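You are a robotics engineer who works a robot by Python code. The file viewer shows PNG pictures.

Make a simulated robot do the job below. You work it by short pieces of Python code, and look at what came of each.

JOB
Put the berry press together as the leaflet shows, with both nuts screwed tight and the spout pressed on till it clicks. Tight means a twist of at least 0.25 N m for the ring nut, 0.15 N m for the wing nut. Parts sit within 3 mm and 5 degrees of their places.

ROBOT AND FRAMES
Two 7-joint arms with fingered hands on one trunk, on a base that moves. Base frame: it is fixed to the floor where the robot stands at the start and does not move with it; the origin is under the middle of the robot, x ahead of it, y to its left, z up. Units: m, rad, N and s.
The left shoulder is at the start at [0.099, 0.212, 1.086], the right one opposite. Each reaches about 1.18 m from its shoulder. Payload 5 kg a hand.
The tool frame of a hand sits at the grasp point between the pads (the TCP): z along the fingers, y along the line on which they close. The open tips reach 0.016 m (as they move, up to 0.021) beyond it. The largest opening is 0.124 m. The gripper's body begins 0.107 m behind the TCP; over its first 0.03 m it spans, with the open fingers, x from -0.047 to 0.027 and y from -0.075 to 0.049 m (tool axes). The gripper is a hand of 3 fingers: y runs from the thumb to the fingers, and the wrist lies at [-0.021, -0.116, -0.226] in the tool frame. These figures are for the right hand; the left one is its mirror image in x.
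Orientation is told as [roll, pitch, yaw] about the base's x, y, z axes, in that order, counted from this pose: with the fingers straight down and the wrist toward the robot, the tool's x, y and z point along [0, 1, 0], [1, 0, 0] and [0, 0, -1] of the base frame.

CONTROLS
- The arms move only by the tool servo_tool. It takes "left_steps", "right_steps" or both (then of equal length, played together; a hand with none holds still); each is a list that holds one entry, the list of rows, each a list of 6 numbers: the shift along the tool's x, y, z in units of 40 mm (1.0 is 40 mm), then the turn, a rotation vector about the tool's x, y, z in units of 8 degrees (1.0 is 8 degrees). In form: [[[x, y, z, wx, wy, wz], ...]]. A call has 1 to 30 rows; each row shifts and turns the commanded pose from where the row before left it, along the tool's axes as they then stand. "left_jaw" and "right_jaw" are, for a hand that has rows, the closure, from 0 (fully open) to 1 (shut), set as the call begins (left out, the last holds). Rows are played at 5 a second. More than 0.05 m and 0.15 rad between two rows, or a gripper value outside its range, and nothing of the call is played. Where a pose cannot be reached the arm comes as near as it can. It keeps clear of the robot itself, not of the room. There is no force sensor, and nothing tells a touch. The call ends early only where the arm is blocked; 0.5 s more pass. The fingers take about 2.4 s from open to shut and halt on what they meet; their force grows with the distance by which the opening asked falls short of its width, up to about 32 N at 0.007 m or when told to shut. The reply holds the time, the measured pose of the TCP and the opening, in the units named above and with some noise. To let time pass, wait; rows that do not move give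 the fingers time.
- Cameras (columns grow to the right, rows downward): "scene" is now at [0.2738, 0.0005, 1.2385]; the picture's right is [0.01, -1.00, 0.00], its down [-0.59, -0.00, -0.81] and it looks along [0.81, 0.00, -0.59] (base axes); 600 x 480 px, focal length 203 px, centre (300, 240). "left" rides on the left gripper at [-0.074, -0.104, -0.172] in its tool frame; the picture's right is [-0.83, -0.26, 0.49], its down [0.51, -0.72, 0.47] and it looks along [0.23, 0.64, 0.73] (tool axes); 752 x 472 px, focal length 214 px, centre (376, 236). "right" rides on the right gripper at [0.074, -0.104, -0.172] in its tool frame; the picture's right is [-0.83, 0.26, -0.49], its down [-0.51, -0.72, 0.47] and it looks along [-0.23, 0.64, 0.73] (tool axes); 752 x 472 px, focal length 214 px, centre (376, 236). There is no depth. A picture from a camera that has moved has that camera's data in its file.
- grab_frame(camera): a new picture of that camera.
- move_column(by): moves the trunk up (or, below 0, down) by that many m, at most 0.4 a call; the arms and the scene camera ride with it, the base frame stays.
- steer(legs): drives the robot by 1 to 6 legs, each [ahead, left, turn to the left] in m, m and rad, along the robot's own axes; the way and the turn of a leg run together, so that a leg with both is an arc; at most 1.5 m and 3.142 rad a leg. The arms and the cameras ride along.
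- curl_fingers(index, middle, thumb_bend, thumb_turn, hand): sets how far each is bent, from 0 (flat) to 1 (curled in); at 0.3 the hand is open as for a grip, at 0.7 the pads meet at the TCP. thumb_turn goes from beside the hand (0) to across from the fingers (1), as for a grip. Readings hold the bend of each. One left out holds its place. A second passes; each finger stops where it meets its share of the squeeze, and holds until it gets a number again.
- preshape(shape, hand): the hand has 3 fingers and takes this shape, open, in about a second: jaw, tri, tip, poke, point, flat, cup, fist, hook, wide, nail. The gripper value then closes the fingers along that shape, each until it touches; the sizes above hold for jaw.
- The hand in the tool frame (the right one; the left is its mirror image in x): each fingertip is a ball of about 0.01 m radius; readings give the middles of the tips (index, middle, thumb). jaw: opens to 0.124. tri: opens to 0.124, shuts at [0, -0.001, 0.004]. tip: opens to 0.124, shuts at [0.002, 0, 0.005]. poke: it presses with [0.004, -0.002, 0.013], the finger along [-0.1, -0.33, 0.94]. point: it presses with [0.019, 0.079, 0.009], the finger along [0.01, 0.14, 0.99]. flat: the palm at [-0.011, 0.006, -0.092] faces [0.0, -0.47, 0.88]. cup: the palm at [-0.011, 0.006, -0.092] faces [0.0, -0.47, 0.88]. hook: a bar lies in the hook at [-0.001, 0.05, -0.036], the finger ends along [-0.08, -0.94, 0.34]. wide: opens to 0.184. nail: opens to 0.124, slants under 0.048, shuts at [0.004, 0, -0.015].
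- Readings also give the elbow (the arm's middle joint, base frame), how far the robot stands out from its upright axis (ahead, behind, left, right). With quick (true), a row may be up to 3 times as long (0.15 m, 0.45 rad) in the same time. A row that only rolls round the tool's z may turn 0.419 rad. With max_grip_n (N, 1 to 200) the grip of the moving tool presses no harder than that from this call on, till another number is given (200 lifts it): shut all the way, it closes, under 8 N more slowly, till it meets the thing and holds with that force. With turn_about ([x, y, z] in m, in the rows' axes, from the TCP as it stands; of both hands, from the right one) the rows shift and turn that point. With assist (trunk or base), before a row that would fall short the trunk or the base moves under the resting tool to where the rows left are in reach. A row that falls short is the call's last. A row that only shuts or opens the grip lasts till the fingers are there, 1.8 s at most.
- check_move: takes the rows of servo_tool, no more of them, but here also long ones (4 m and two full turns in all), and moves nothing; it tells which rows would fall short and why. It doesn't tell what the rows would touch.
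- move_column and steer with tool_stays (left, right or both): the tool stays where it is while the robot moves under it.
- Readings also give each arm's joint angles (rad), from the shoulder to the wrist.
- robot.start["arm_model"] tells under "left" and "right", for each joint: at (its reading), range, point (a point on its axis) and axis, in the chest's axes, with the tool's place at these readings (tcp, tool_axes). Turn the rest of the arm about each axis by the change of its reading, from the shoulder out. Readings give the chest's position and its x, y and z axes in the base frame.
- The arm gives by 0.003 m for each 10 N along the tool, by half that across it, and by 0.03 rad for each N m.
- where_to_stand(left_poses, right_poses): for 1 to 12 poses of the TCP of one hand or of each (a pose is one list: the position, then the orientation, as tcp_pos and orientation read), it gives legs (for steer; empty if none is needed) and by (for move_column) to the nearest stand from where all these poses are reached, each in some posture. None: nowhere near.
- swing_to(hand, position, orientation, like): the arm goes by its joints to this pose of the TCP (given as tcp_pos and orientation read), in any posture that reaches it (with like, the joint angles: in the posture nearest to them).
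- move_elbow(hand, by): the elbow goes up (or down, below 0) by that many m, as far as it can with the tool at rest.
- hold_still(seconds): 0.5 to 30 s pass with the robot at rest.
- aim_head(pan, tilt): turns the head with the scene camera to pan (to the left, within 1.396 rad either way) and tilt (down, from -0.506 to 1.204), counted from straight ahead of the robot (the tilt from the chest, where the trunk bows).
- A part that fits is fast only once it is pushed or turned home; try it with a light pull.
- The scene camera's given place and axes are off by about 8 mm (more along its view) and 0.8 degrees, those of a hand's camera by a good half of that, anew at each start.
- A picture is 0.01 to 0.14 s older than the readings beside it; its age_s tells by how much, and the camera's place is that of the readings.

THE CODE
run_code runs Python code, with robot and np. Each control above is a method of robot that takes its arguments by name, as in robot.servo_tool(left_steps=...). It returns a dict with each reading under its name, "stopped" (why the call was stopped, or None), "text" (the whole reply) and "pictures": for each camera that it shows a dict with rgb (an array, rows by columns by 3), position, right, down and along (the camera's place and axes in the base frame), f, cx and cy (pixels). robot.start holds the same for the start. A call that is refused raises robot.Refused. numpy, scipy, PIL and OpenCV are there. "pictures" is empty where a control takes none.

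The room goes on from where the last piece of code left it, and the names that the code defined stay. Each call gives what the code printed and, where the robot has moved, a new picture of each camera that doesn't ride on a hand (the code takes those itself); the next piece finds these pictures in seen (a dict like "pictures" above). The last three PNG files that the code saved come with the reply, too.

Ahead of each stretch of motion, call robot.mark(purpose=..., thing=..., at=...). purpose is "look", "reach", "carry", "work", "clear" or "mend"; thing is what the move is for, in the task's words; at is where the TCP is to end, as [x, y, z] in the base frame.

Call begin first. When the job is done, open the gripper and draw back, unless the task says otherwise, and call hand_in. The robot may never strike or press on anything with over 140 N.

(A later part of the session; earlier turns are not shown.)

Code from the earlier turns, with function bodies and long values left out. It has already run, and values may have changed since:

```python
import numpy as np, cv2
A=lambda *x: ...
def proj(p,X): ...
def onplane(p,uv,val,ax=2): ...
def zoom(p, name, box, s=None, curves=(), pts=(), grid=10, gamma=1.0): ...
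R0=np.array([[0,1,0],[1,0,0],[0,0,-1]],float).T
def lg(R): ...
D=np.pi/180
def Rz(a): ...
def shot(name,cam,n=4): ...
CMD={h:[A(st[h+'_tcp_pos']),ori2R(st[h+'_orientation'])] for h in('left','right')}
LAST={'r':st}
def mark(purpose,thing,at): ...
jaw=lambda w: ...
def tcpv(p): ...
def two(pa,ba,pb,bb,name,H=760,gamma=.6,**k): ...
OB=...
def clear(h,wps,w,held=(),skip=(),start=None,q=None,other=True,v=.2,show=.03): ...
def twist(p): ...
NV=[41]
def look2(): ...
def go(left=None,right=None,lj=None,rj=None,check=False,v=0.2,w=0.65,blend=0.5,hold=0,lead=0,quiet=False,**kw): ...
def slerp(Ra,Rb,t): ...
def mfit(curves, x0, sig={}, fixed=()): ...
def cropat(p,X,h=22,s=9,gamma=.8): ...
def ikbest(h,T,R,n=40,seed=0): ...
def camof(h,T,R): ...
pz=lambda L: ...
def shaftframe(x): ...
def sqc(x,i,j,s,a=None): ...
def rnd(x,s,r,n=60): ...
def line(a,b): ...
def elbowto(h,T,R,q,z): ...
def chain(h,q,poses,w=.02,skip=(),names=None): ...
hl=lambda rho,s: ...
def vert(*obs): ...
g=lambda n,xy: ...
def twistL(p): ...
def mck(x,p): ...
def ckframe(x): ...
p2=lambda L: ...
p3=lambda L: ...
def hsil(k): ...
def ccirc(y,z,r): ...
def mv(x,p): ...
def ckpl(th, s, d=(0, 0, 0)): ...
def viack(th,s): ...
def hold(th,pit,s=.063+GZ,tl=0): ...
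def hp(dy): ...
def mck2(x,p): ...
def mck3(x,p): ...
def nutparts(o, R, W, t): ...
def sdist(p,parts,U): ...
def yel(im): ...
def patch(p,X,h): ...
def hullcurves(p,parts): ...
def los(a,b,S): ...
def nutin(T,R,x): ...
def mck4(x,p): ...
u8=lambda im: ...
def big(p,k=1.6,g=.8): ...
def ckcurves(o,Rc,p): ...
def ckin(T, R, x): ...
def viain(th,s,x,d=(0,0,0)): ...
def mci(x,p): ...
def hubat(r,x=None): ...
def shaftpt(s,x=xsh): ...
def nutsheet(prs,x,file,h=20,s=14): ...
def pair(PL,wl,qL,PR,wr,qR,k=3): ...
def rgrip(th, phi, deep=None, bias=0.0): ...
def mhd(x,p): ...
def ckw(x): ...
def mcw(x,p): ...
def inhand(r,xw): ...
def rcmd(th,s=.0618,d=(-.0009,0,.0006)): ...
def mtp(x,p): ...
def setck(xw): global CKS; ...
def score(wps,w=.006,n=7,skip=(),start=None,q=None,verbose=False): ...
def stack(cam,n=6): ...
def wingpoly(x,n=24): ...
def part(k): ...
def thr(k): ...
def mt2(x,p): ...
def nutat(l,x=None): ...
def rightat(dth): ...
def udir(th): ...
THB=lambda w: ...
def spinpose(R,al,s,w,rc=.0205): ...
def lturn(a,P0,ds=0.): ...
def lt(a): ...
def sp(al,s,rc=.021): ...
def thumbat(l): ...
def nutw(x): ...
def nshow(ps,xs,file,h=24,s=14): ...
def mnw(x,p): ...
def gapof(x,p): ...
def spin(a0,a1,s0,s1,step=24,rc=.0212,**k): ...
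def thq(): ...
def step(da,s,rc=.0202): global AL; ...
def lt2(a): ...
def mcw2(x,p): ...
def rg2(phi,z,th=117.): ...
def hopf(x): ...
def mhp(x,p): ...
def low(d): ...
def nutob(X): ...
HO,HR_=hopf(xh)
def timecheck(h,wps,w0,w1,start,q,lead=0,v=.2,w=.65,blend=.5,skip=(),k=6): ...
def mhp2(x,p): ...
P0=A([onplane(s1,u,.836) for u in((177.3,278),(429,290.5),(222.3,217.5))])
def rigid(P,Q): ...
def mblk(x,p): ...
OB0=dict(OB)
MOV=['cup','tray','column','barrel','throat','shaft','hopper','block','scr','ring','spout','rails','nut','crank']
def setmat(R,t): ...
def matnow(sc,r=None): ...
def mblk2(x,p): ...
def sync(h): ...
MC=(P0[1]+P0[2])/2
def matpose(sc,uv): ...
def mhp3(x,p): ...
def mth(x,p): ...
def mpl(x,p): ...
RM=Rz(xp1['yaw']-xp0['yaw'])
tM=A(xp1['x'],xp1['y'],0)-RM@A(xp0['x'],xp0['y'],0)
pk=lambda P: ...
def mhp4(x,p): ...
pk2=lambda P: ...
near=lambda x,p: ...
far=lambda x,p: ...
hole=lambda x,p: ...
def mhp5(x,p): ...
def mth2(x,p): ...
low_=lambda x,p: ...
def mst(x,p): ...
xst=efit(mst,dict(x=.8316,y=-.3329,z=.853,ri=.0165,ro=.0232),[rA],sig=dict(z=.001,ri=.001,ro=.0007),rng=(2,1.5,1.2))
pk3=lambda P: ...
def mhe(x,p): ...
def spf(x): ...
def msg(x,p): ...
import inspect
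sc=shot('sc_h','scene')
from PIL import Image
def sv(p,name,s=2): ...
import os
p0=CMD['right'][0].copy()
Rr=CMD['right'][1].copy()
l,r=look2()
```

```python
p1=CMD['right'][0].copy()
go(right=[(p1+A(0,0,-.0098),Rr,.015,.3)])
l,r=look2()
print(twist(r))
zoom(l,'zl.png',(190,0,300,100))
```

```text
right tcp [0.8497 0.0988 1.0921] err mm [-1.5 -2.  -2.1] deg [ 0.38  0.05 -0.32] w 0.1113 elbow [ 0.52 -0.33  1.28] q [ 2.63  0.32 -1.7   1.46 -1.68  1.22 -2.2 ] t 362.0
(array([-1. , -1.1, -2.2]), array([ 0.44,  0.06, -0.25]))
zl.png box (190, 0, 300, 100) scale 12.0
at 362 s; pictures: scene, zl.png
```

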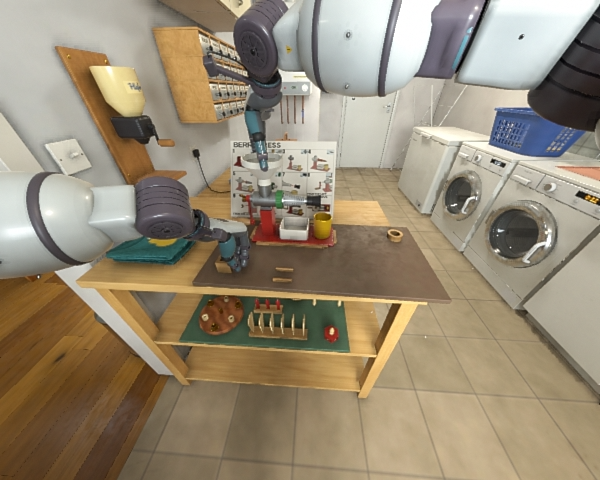

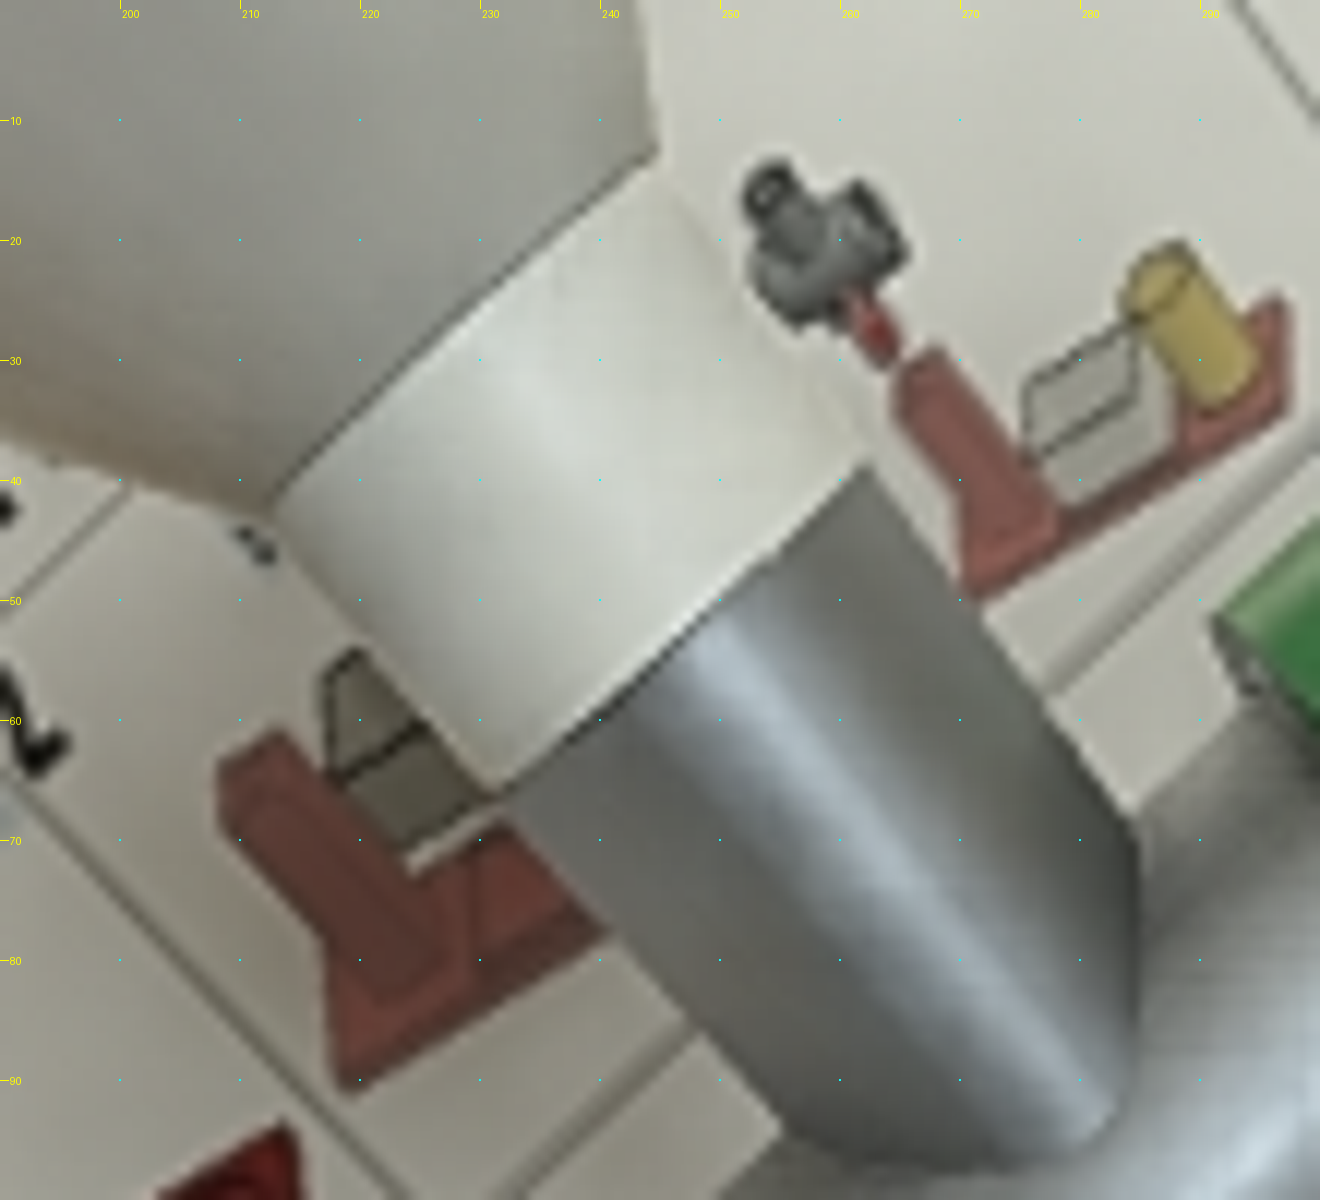

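```python
sc=shot('sc_h2','scene')
print(list(OB.keys()),MOV,MC,HO,P0)
print('RM,tM',lg(RM)/D,tM,'stand',RM@HO+tM)
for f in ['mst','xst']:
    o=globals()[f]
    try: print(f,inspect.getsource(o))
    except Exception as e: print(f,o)
zoom(sc,'z1.png',(180,265,230,300))
zoom(sc,'z2.png',(420,280,470,315))
zoom(sc,'z3.png',(370,215,420,250))
```

```text
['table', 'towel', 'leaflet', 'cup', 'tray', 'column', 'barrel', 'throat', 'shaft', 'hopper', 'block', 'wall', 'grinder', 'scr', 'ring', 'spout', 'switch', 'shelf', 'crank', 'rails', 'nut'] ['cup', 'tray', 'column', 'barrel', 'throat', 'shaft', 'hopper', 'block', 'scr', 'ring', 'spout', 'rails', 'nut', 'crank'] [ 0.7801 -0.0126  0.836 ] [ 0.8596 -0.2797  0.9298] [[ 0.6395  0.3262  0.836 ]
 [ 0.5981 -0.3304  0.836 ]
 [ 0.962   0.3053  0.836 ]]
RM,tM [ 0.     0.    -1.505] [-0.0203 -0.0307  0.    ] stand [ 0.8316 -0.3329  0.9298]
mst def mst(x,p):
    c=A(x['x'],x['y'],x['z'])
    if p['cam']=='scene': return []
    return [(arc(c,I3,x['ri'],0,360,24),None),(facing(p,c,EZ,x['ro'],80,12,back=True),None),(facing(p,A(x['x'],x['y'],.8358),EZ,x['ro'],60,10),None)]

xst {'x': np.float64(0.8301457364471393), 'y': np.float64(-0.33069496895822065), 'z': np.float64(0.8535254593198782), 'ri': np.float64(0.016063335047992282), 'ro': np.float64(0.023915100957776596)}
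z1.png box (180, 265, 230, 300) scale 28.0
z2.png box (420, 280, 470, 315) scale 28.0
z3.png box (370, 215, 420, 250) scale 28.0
at 362 s; pictures: z1.png, z2.png, z3.png
```

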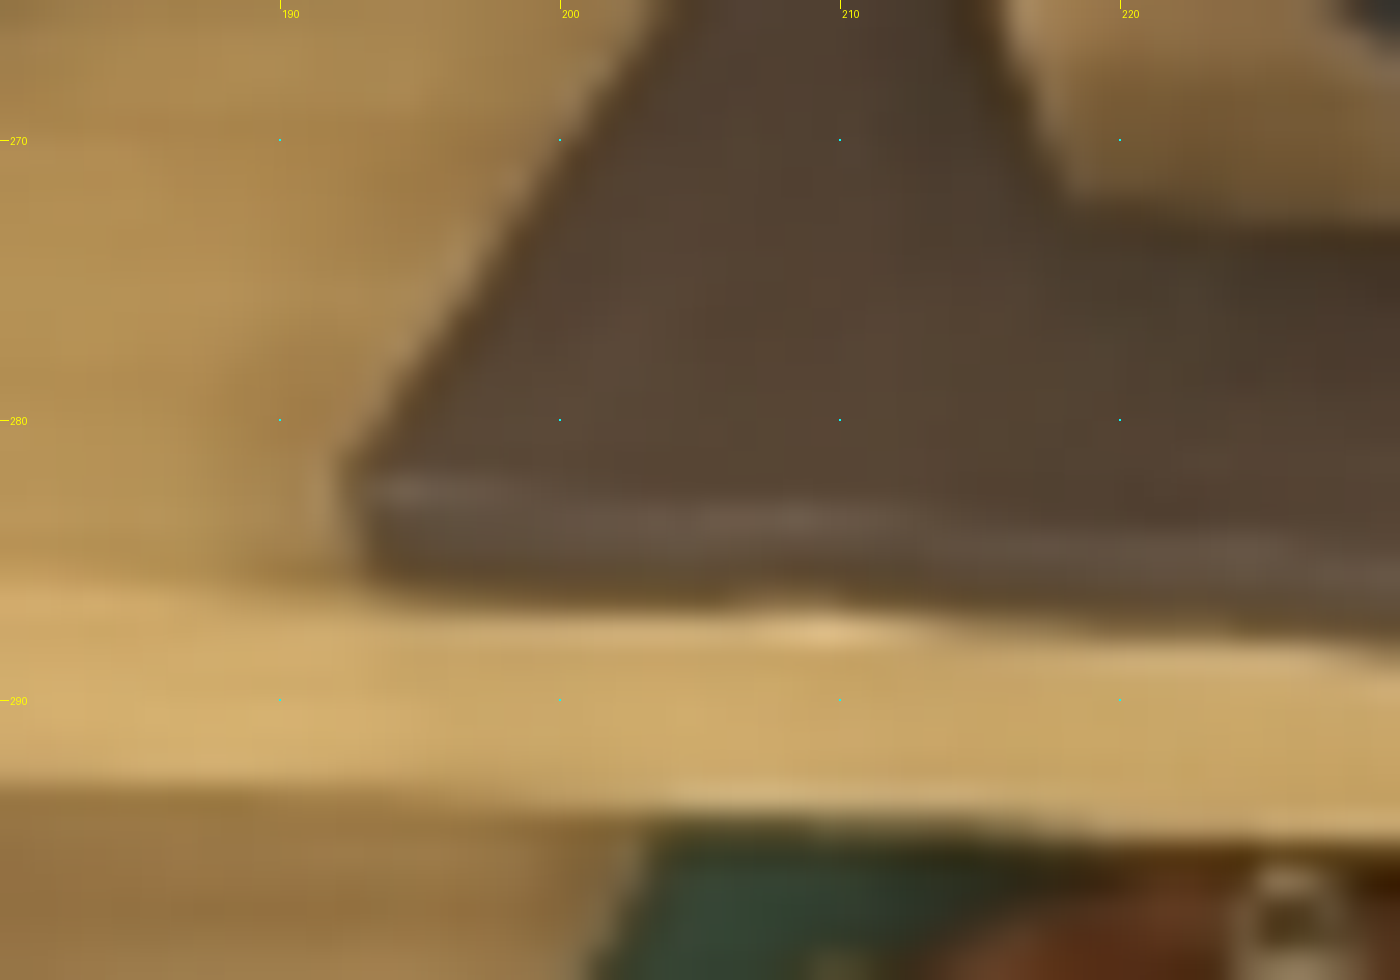

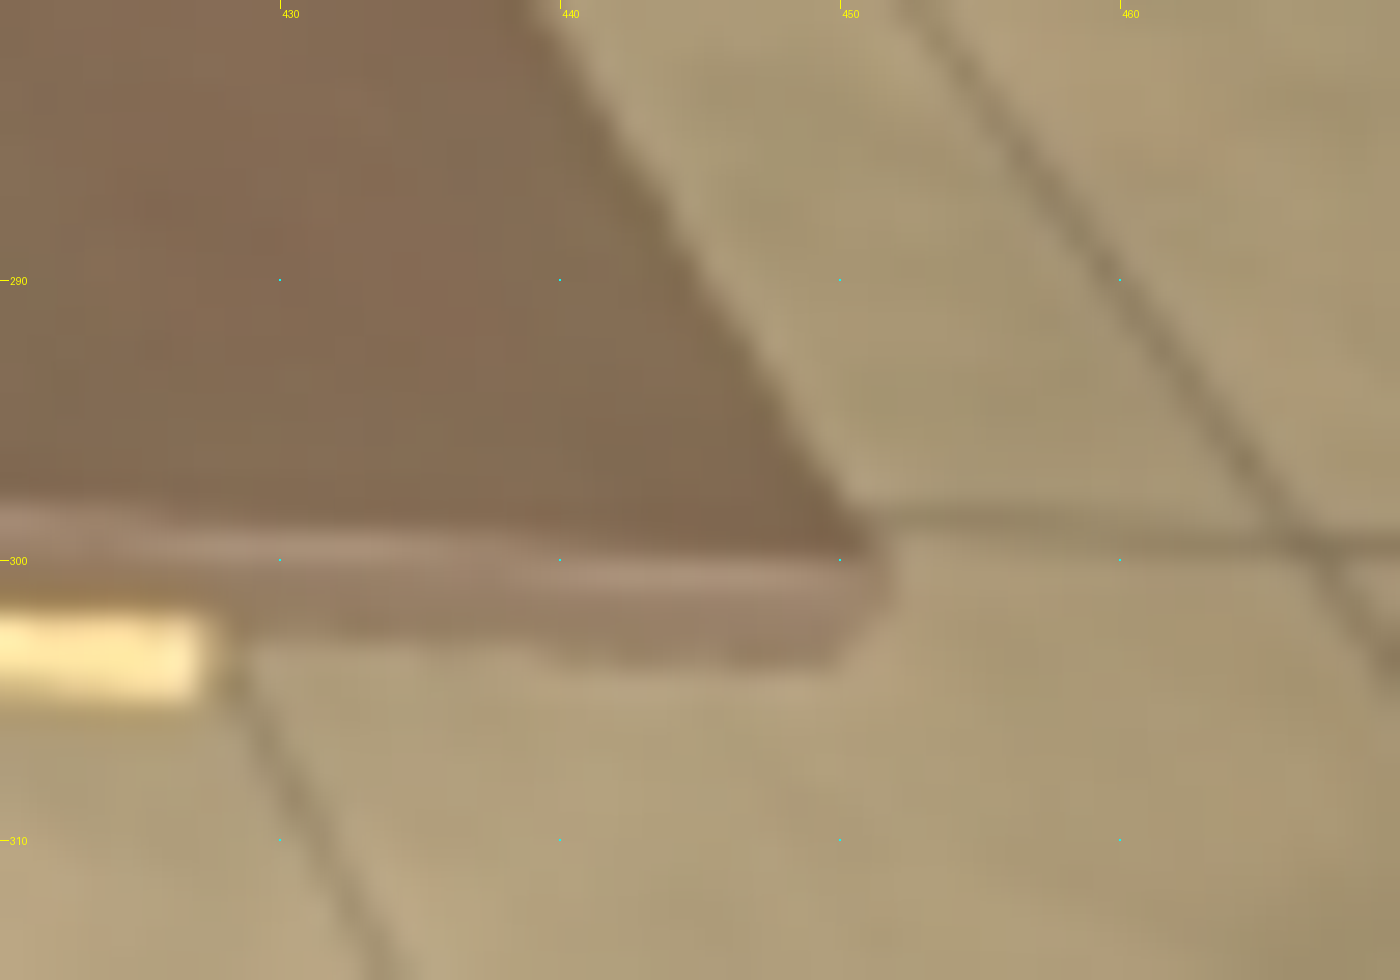

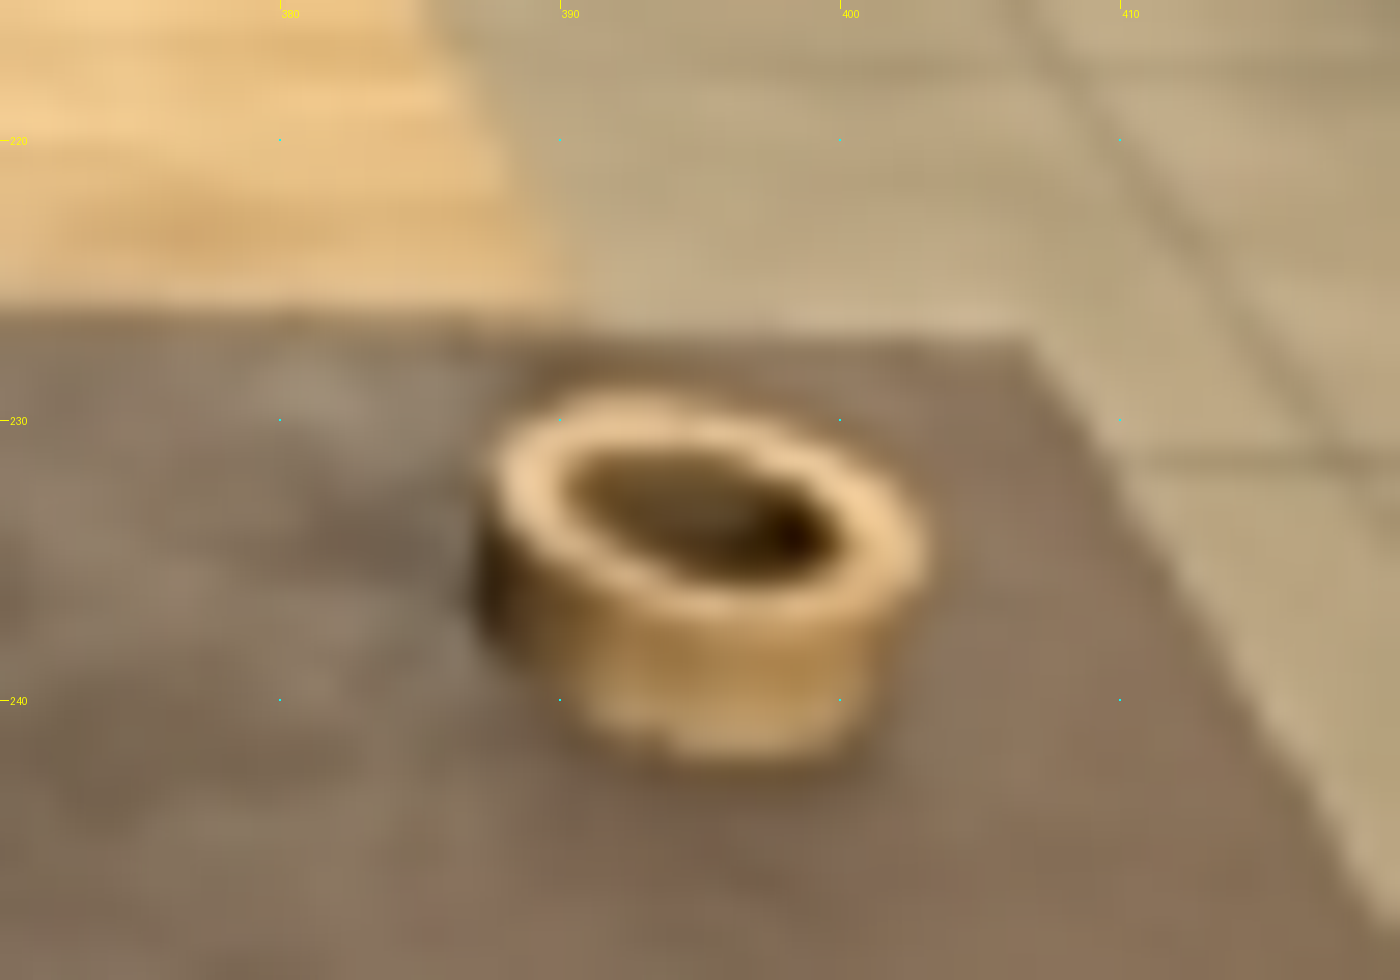

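```python
_=matpose(sc,[(192.0,282.3),(452.0,300.4)])
print('stand by scene',onplane(sc,(395.1,233.1),.8535))
def hopd(X,c=A(.851,.098)):
    rr=np.hypot(X[0]-c[0],X[1]-c[1]);z=X[2]
    rz=np.interp(z,[1.02,1.045,1.085,1.097],[.02,.02,.058,.058])
    dz=max(z-1.097,1.02-z,0);return np.hypot(max(rr-rz,0),dz) if (dz>0 or rr>rz) else rr-rz
OB0['hop2']=(lambda X: hopd(RM0@X+tM0));RM0,tM0=RM.copy(),tM.copy()
OB['hop2']=hopd;MOV.append('hop2')
ST=A(.8305,-.3315,.8535)
p2=CMD['right'][0].copy()
Rs=Rz(-12)@R0
w1=[(p2+A(0,0,.04),Rr,.06,.5)]
w2=[(A(.845,-.02,1.15),slerp(Rr,Rs,.25),.2,0),(A(.835,-.26,1.04),slerp(Rr,Rs,.85),.22,0),(A(ST[0],ST[1],.925),Rs,.18,0)]
print(clear('right',w1+w2,.124,show=.06))
print(clear('right',w1+w2+[(A(ST[0],ST[1],.86),Rs,.1,0),(A(ST[0]+.025,ST[1]+.05,.86),Rs,.1,0)],.07,skip=('hop2',),show=.06))
go(right=w1+w2+[(A(ST[0],ST[1],.86),Rs,.1,0),(A(ST[0]+.025,ST[1]+.05,.86),Rs,.1,0)],check=True)
```

```text
yaw -1.5 centre [-22. -51.   0.] corners [[-12.0, -47.0], [-30.0, -46.0], [-13.0, -56.0]] throat [-17. -53.   0.] hopper [-29. -53.   0.] res [[-0.0, -0.3], [0.0, 0.3]]
stand by scene [ 0.8296 -0.3321  0.8535]
thumb-hop2 4@0; index-hop2 6@0; middle-hop2 6@0 | ik 0.000 [ 2.55  1.01 -1.9   1.8  -1.96  1.16 -2.04] elbow [ 0.37 -0.6   1.17]
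[ 2.5541  1.0116 -1.9027  1.8002 -1.9647  1.1597 -2.0432]
index-table 8@35; middle-table 8@35; thumb-table 9@35; thumb-hopper 12@34; middle-hopper 12@34; index-hopper 15@33 | ik 0.000 [ 2.46  0.9  -1.93  1.76 -2.05  1.1  -1.92] elbow [ 0.41 -0.57  1.16]
[ 2.4591  0.9022 -1.9271  1.7565 -2.0525  1.1049 -1.9202]
25 rows: every row is in reach
right fingertips at the last pose, as now bent (base frame): [[0.92, -0.29, 0.851], [0.912, -0.311, 0.852], [0.789, -0.269, 0.853]]
at 362 s; pictures: scene
```

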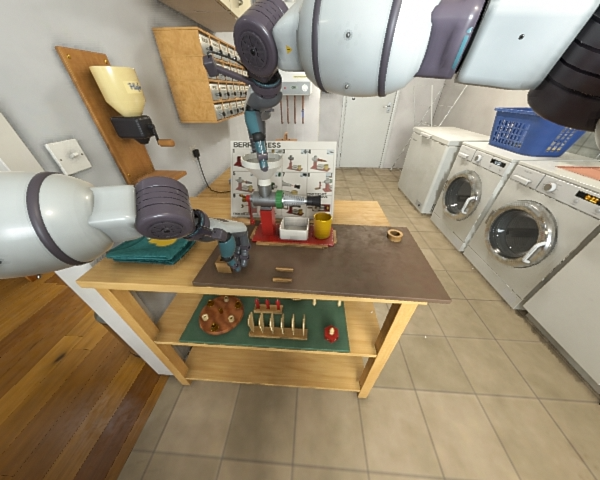

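```python
mark('clear','hopper',p2+A(0,0,.05))
go(right=[],rj=0,hold=1)
print(LAST['r']['right_fingertips'])
go(right=[(p2+A(0,0,.05),Rr,.07,.5)])
l,r=look2()
zoom(l,'zl.png',(150,0,320,130))
sv(r,'r_now')
```

```text
right tcp [0.8499 0.0984 1.0916] err mm [-1.3 -2.4 -2.5] deg [ 0.36  0.03 -0.32] w 0.1212 elbow [ 0.52 -0.33  1.28] q [ 2.63  0.32 -1.7   1.46 -1.68  1.22 -2.2 ] t 363.9
[[0.0091, 0.0708, 0.0034], [-0.0153, 0.0708, 0.005], [0.001, -0.073, 0.0021]]
right tcp [0.85   0.0999 1.1413] err mm [-1.2 -0.9 -2.8] deg [ 0.36 -0.05 -0.28] w 0.1178 elbow [ 0.52 -0.32  1.29] q [ 2.67  0.3  -1.66  1.4  -1.63  1.26 -2.26] t 365.8
zl.png box (150, 0, 320, 130) scale 8.235
at 366 s; pictures: scene, zl.png, r_now.png
```

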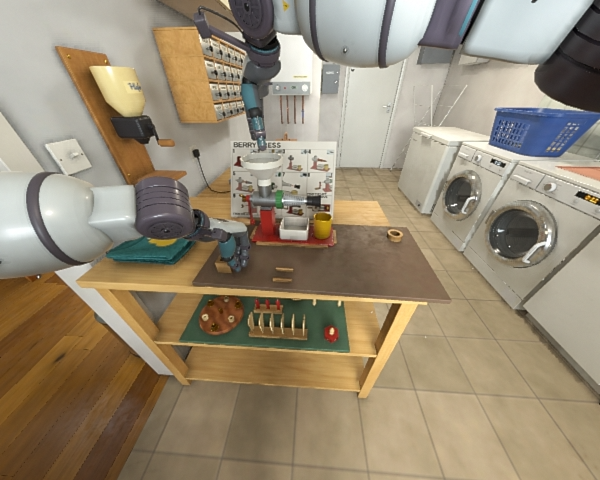

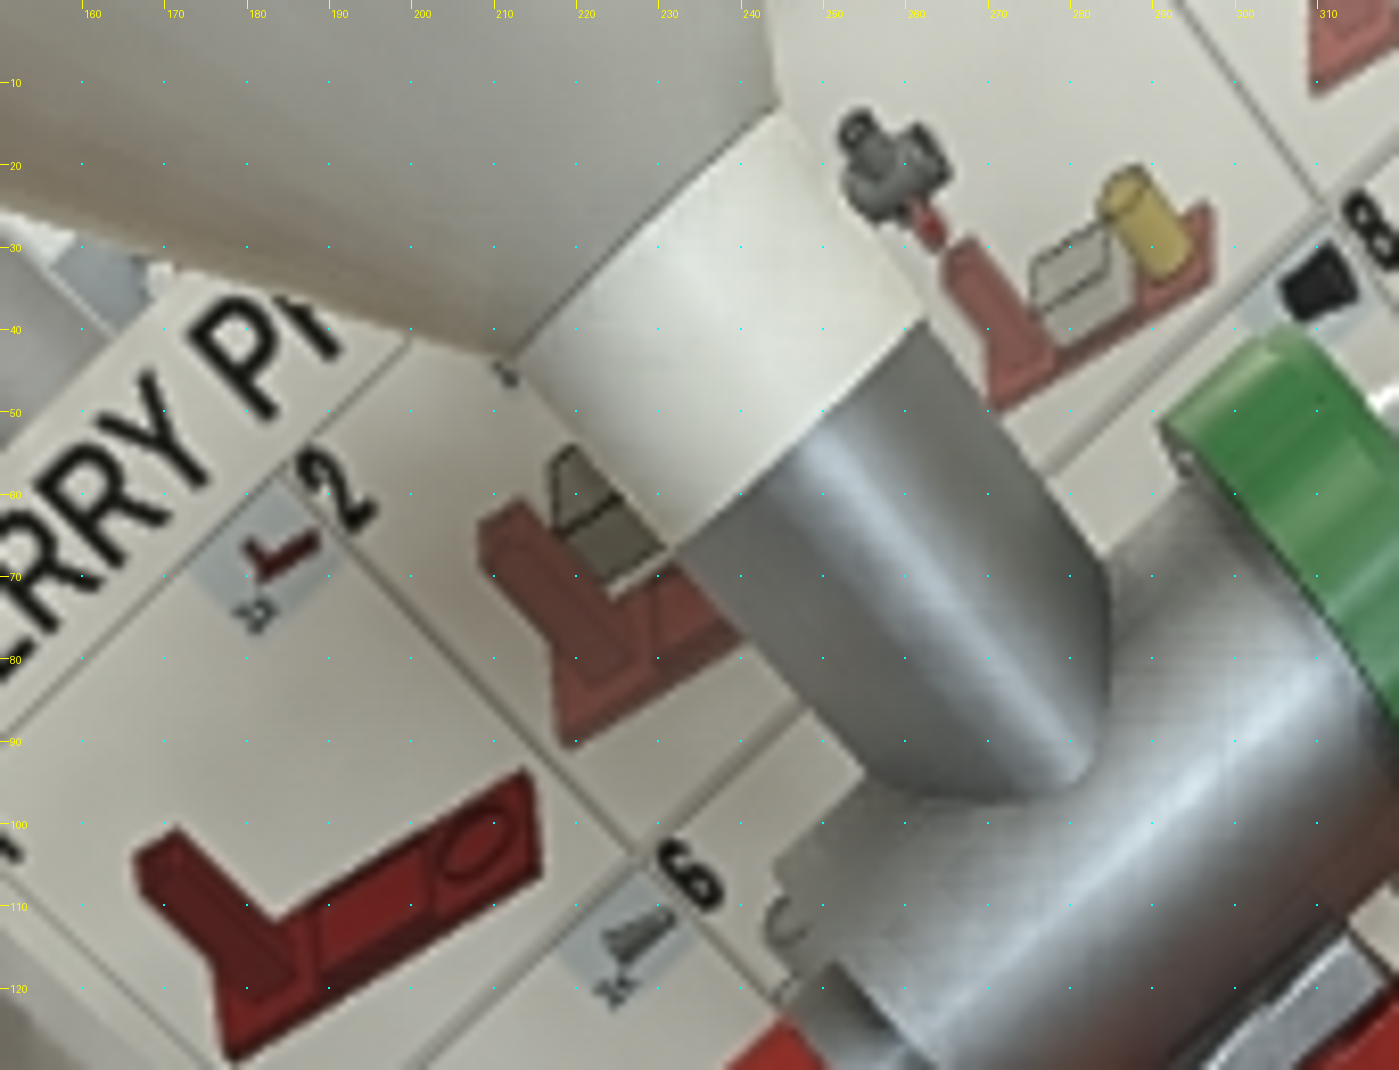

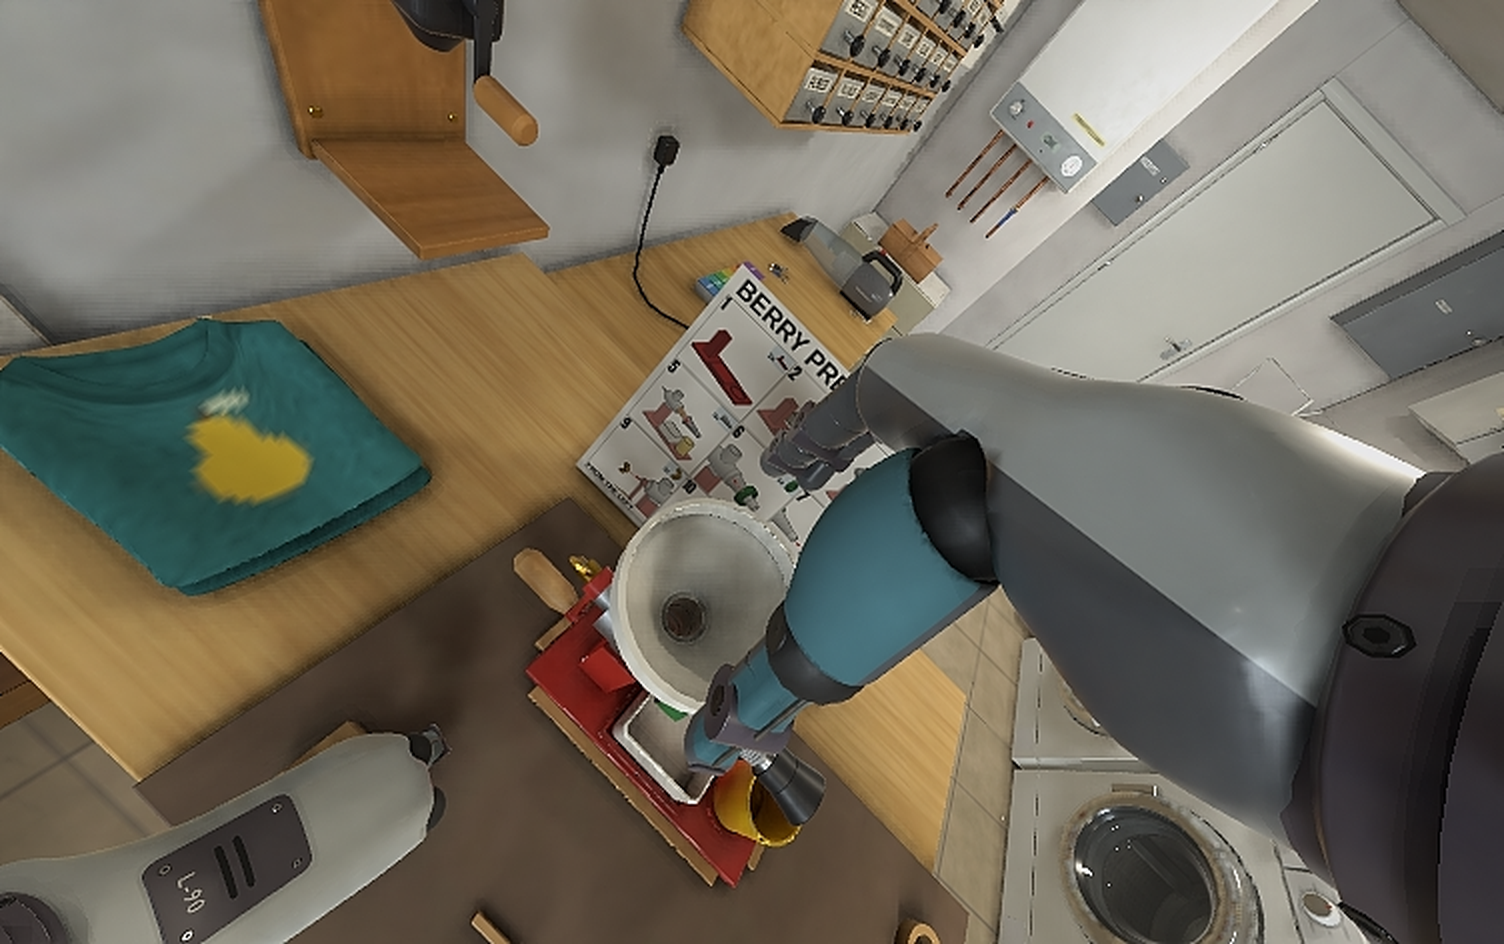

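```python
mark('mend','mat',A(ST[0],ST[1],.86))
w2=[(A(.845,-.03,1.15),slerp(Rr,Rs,.25),.2,0),(A(.835,-.27,1.03),slerp(Rr,Rs,.85),.22,0),(A(ST[0],ST[1],.895),Rs,.18,0)]
print(clear('right',w2,.1,show=.04))
go(right=w2,rj=jaw(.072),max_grip_n=200)
l,r=look2()
print(twist(r))
c=proj(r,ST);print(c)
x2=mfit(lambda x:{0:0} and None,{}) if False else None
zoom(r,'zr.png',(int(c[0])-50,int(c[1])-40,int(c[0])+50,int(c[1])+40),curves=[q[0] for q in mst(xst,r)])
sv(r,'r_now')
```

```text
index-hop2 33@0; middle-hop2 33@0; thumb-hop2 33@0 | ik 0.000 [ 2.51  1.01 -1.91  1.81 -2.01  1.13 -2.02] elbow [ 0.37 -0.6   1.16]
[ 2.5094  1.0148 -1.9068  1.8068 -2.0083  1.1318 -2.0161]
right tcp [ 0.826  -0.3314  0.8924] err mm [-4.5  0.1 -2.6] deg [ 0.34 -0.02 -0.33] w 0.0733 elbow [ 0.37 -0.6   1.16] q [ 2.52  1.02 -1.92  1.81 -2.01  1.13 -2.01] t 369.7
(array([-4.4, -0.3, -2.9]), array([ 0.3 ,  0.  , -0.35]))
[363.7976 289.6303]
zr.png box (313, 249, 413, 329) scale 14.0
at 370 s; pictures: scene, zr.png, r_now.png
```

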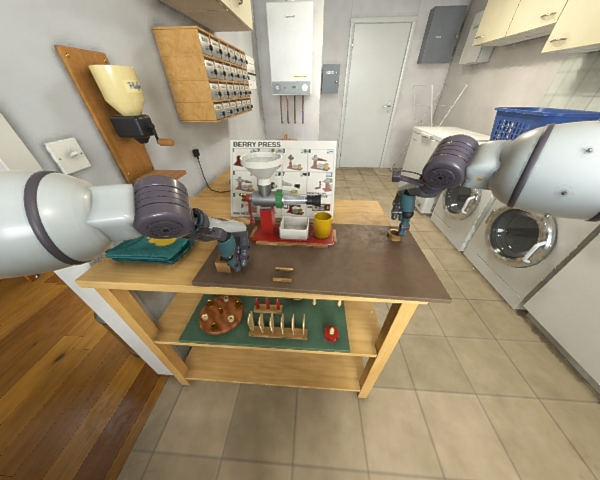

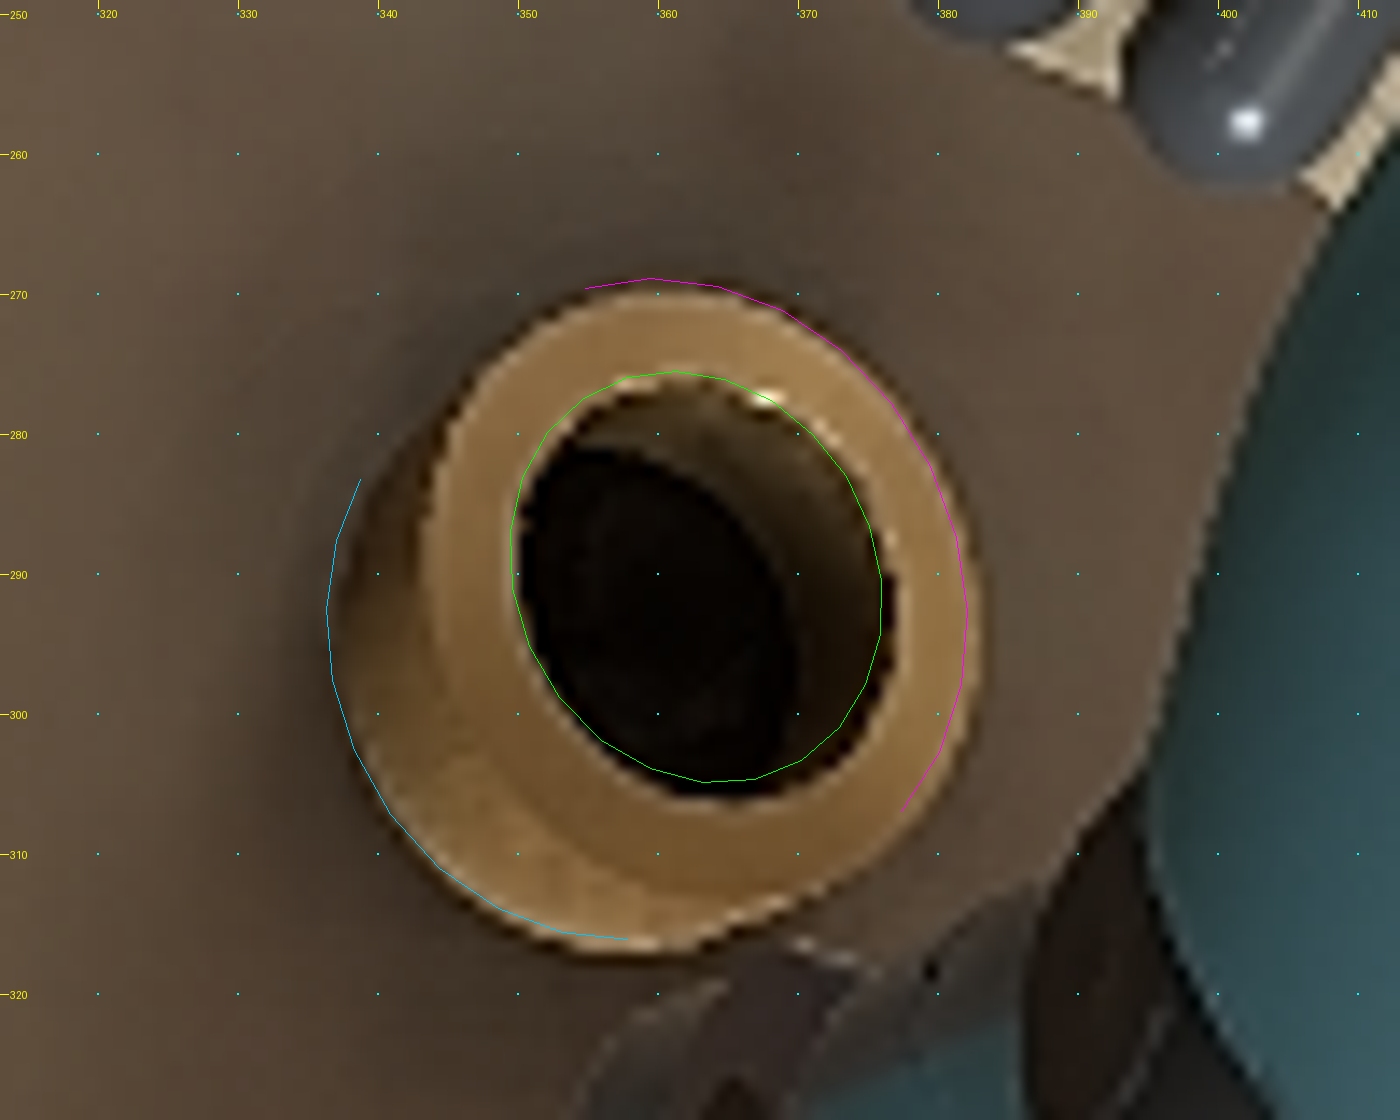

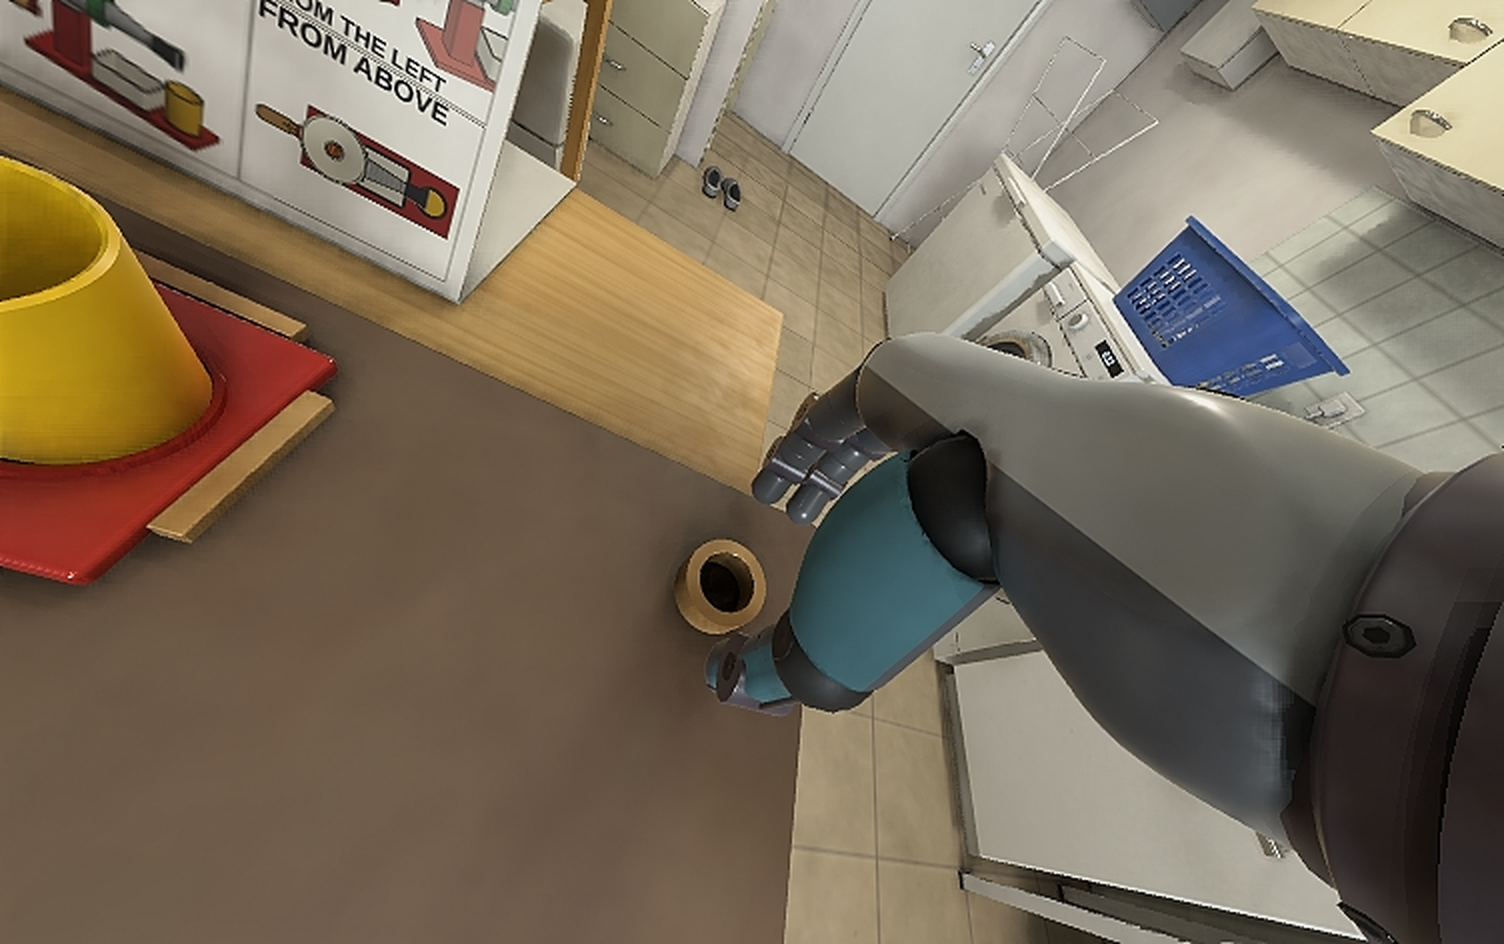

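```python
S1=onplane(r,(363.6,291.0),.8535);print('stand',S1)
print(LAST['r']['right_fingertips'])
zoom(r,'zr.png',(120,100,300,220))
rp=globals()['r%d'%(NV[0]-2)]
zoom(rp,'zr2.png',(240,200,340,290))
```

```text
stand [ 0.8289 -0.3315  0.8535]
[[0.0076, 0.0463, 0.0048], [-0.0155, 0.0464, 0.0049], [-0.0003, -0.0465, 0.0044]]
zr.png box (120, 100, 300, 220) scale 7.778
zr2.png box (240, 200, 340, 290) scale 13.333
at 370 s; pictures: zr.png, zr2.png
```

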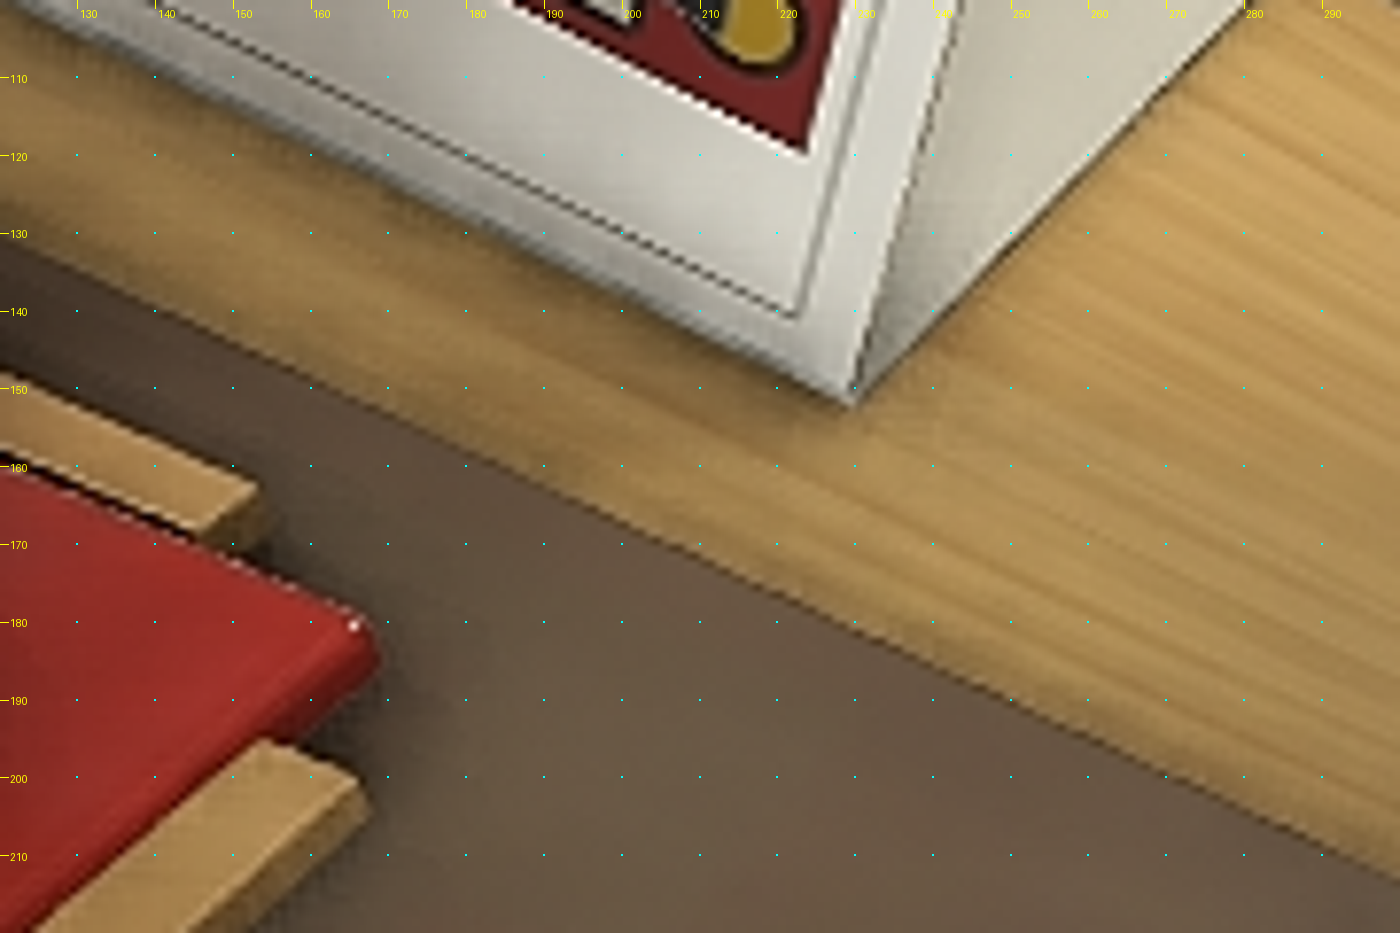

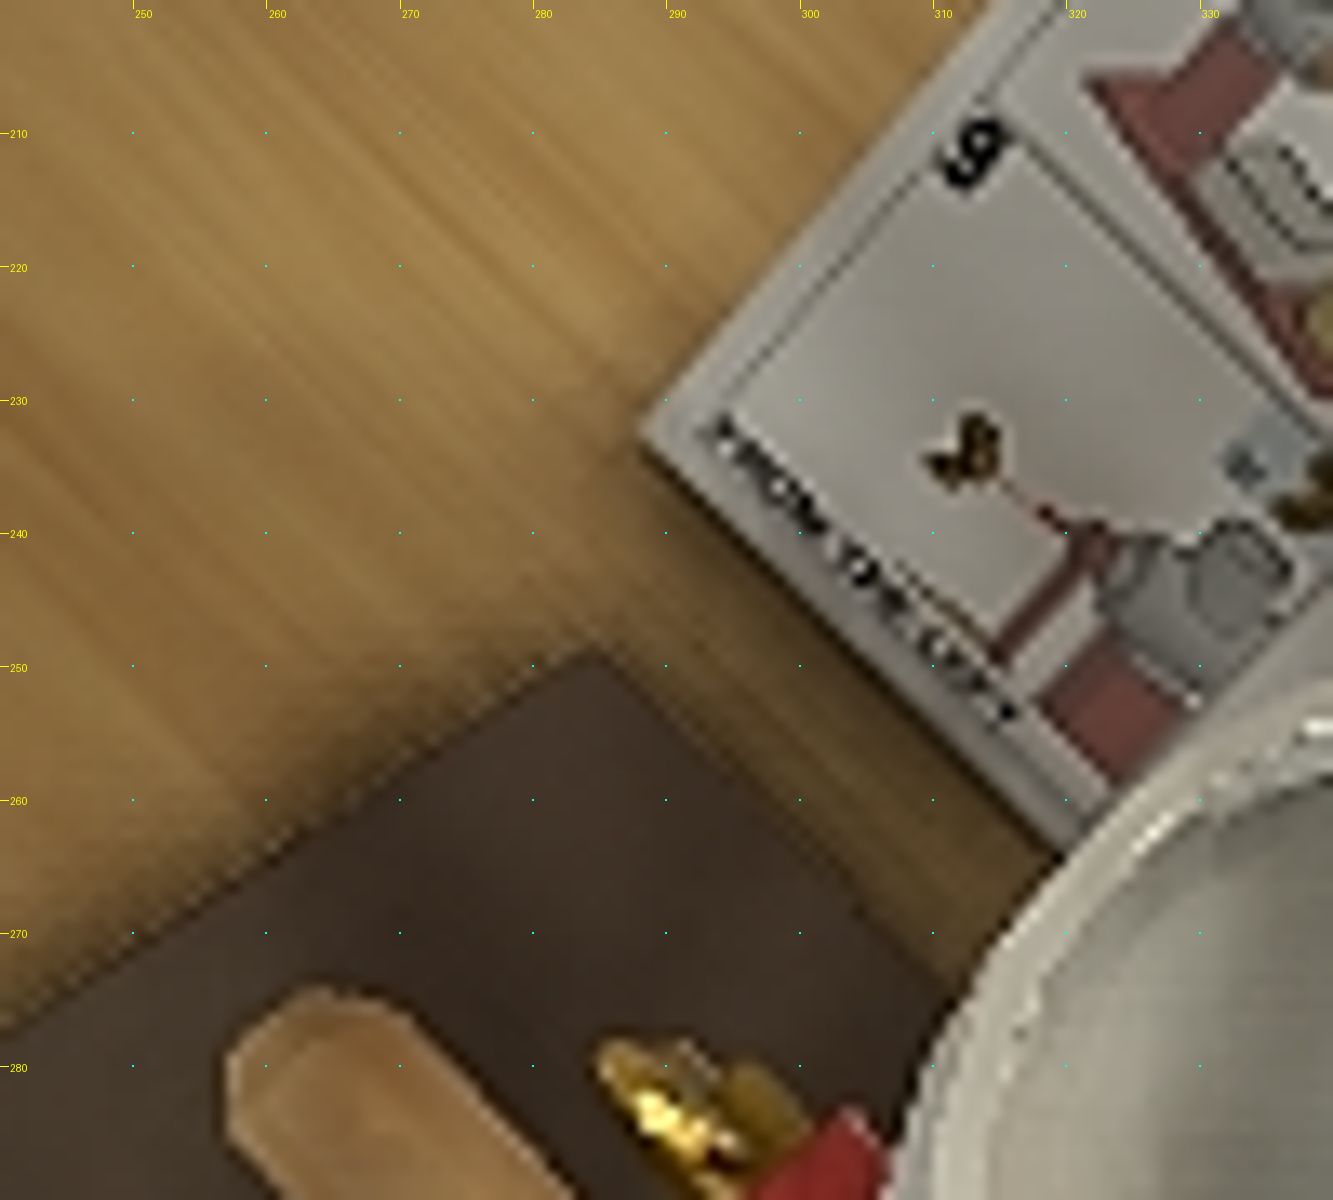

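```python
for z in (.824,.83,.836): print(z,onplane(r,(229.5,152.5),z),onplane(rp,(288,232.5),z))
print('mat edge',onplane(r,(220,176.3),.836),onplane(rp,(285,248.7),.836),onplane(rp,(311,274),.836))
T,Rt=tcpv(r);err=T-CMD['right'][0]
tg=A(S1[0],S1[1],.8585)-Rs[:,0]*.002-err
print(tg,err)
go(right=[(tg+A(0,0,.022),Rs,.06,.3),(tg,Rs,.05,.4)])
go(right=[],rj=1,hold=3,max_grip_n=200)
print(LAST['r']['right_fingertips'])
l,r=look2();print(twist(r),twistL(l))
zoom(r,'zr.png',(320,220,440,350))
zoom(l,'zl.png',(290,220,420,350))
```

```text
0.824 [ 0.9668 -0.1422  0.824 ] [0.9957 0.2775 0.824 ]
0.83 [ 0.9612 -0.1447  0.83  ] [0.9925 0.2759 0.83  ]
0.836 [ 0.9555 -0.1472  0.836 ] [0.9892 0.2742 0.836 ]
mat edge [ 0.9175 -0.1541  0.836 ] [0.954  0.2487 0.836 ] [0.9497 0.1667 0.836 ]
[ 0.8329 -0.3334  0.8614] [-0.0044 -0.0001 -0.0029]
right tcp [ 0.8297 -0.3342  0.8564] err mm [-3.2 -0.9 -5.1] deg [ 0.25  0.09 -0.21] w 0.0733 elbow [ 0.37 -0.6   1.15] q [ 2.44  1.02 -1.92  1.8  -2.06  1.09 -1.98] t 371.4
right tcp [ 0.8288 -0.3356  0.8594] err mm [-4.1 -2.3 -2. ] deg [ 0.25  0.14 -0.36] w 0.0356 elbow [ 0.37 -0.6   1.15] q [ 2.45  1.02 -1.92  1.8  -2.06  1.09 -1.98] t 373.9
[[0.0088, 0.0302, 0.0045], [-0.0154, 0.0245, 0.0039], [-0.0002, -0.0299, 0.0028]]
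(array([-4.2, -1.7, -2.2]), array([ 0.29,  0.17, -0.3 ])) (array([ 0.6, -1.1, -0.9]), array([ 0.36, -0.11, -0.34]))
zr.png box (320, 220, 440, 350) scale 9.231
zl.png box (290, 220, 420, 350) scale 9.231
at 374 s; pictures: scene, zr.png, zl.png
```

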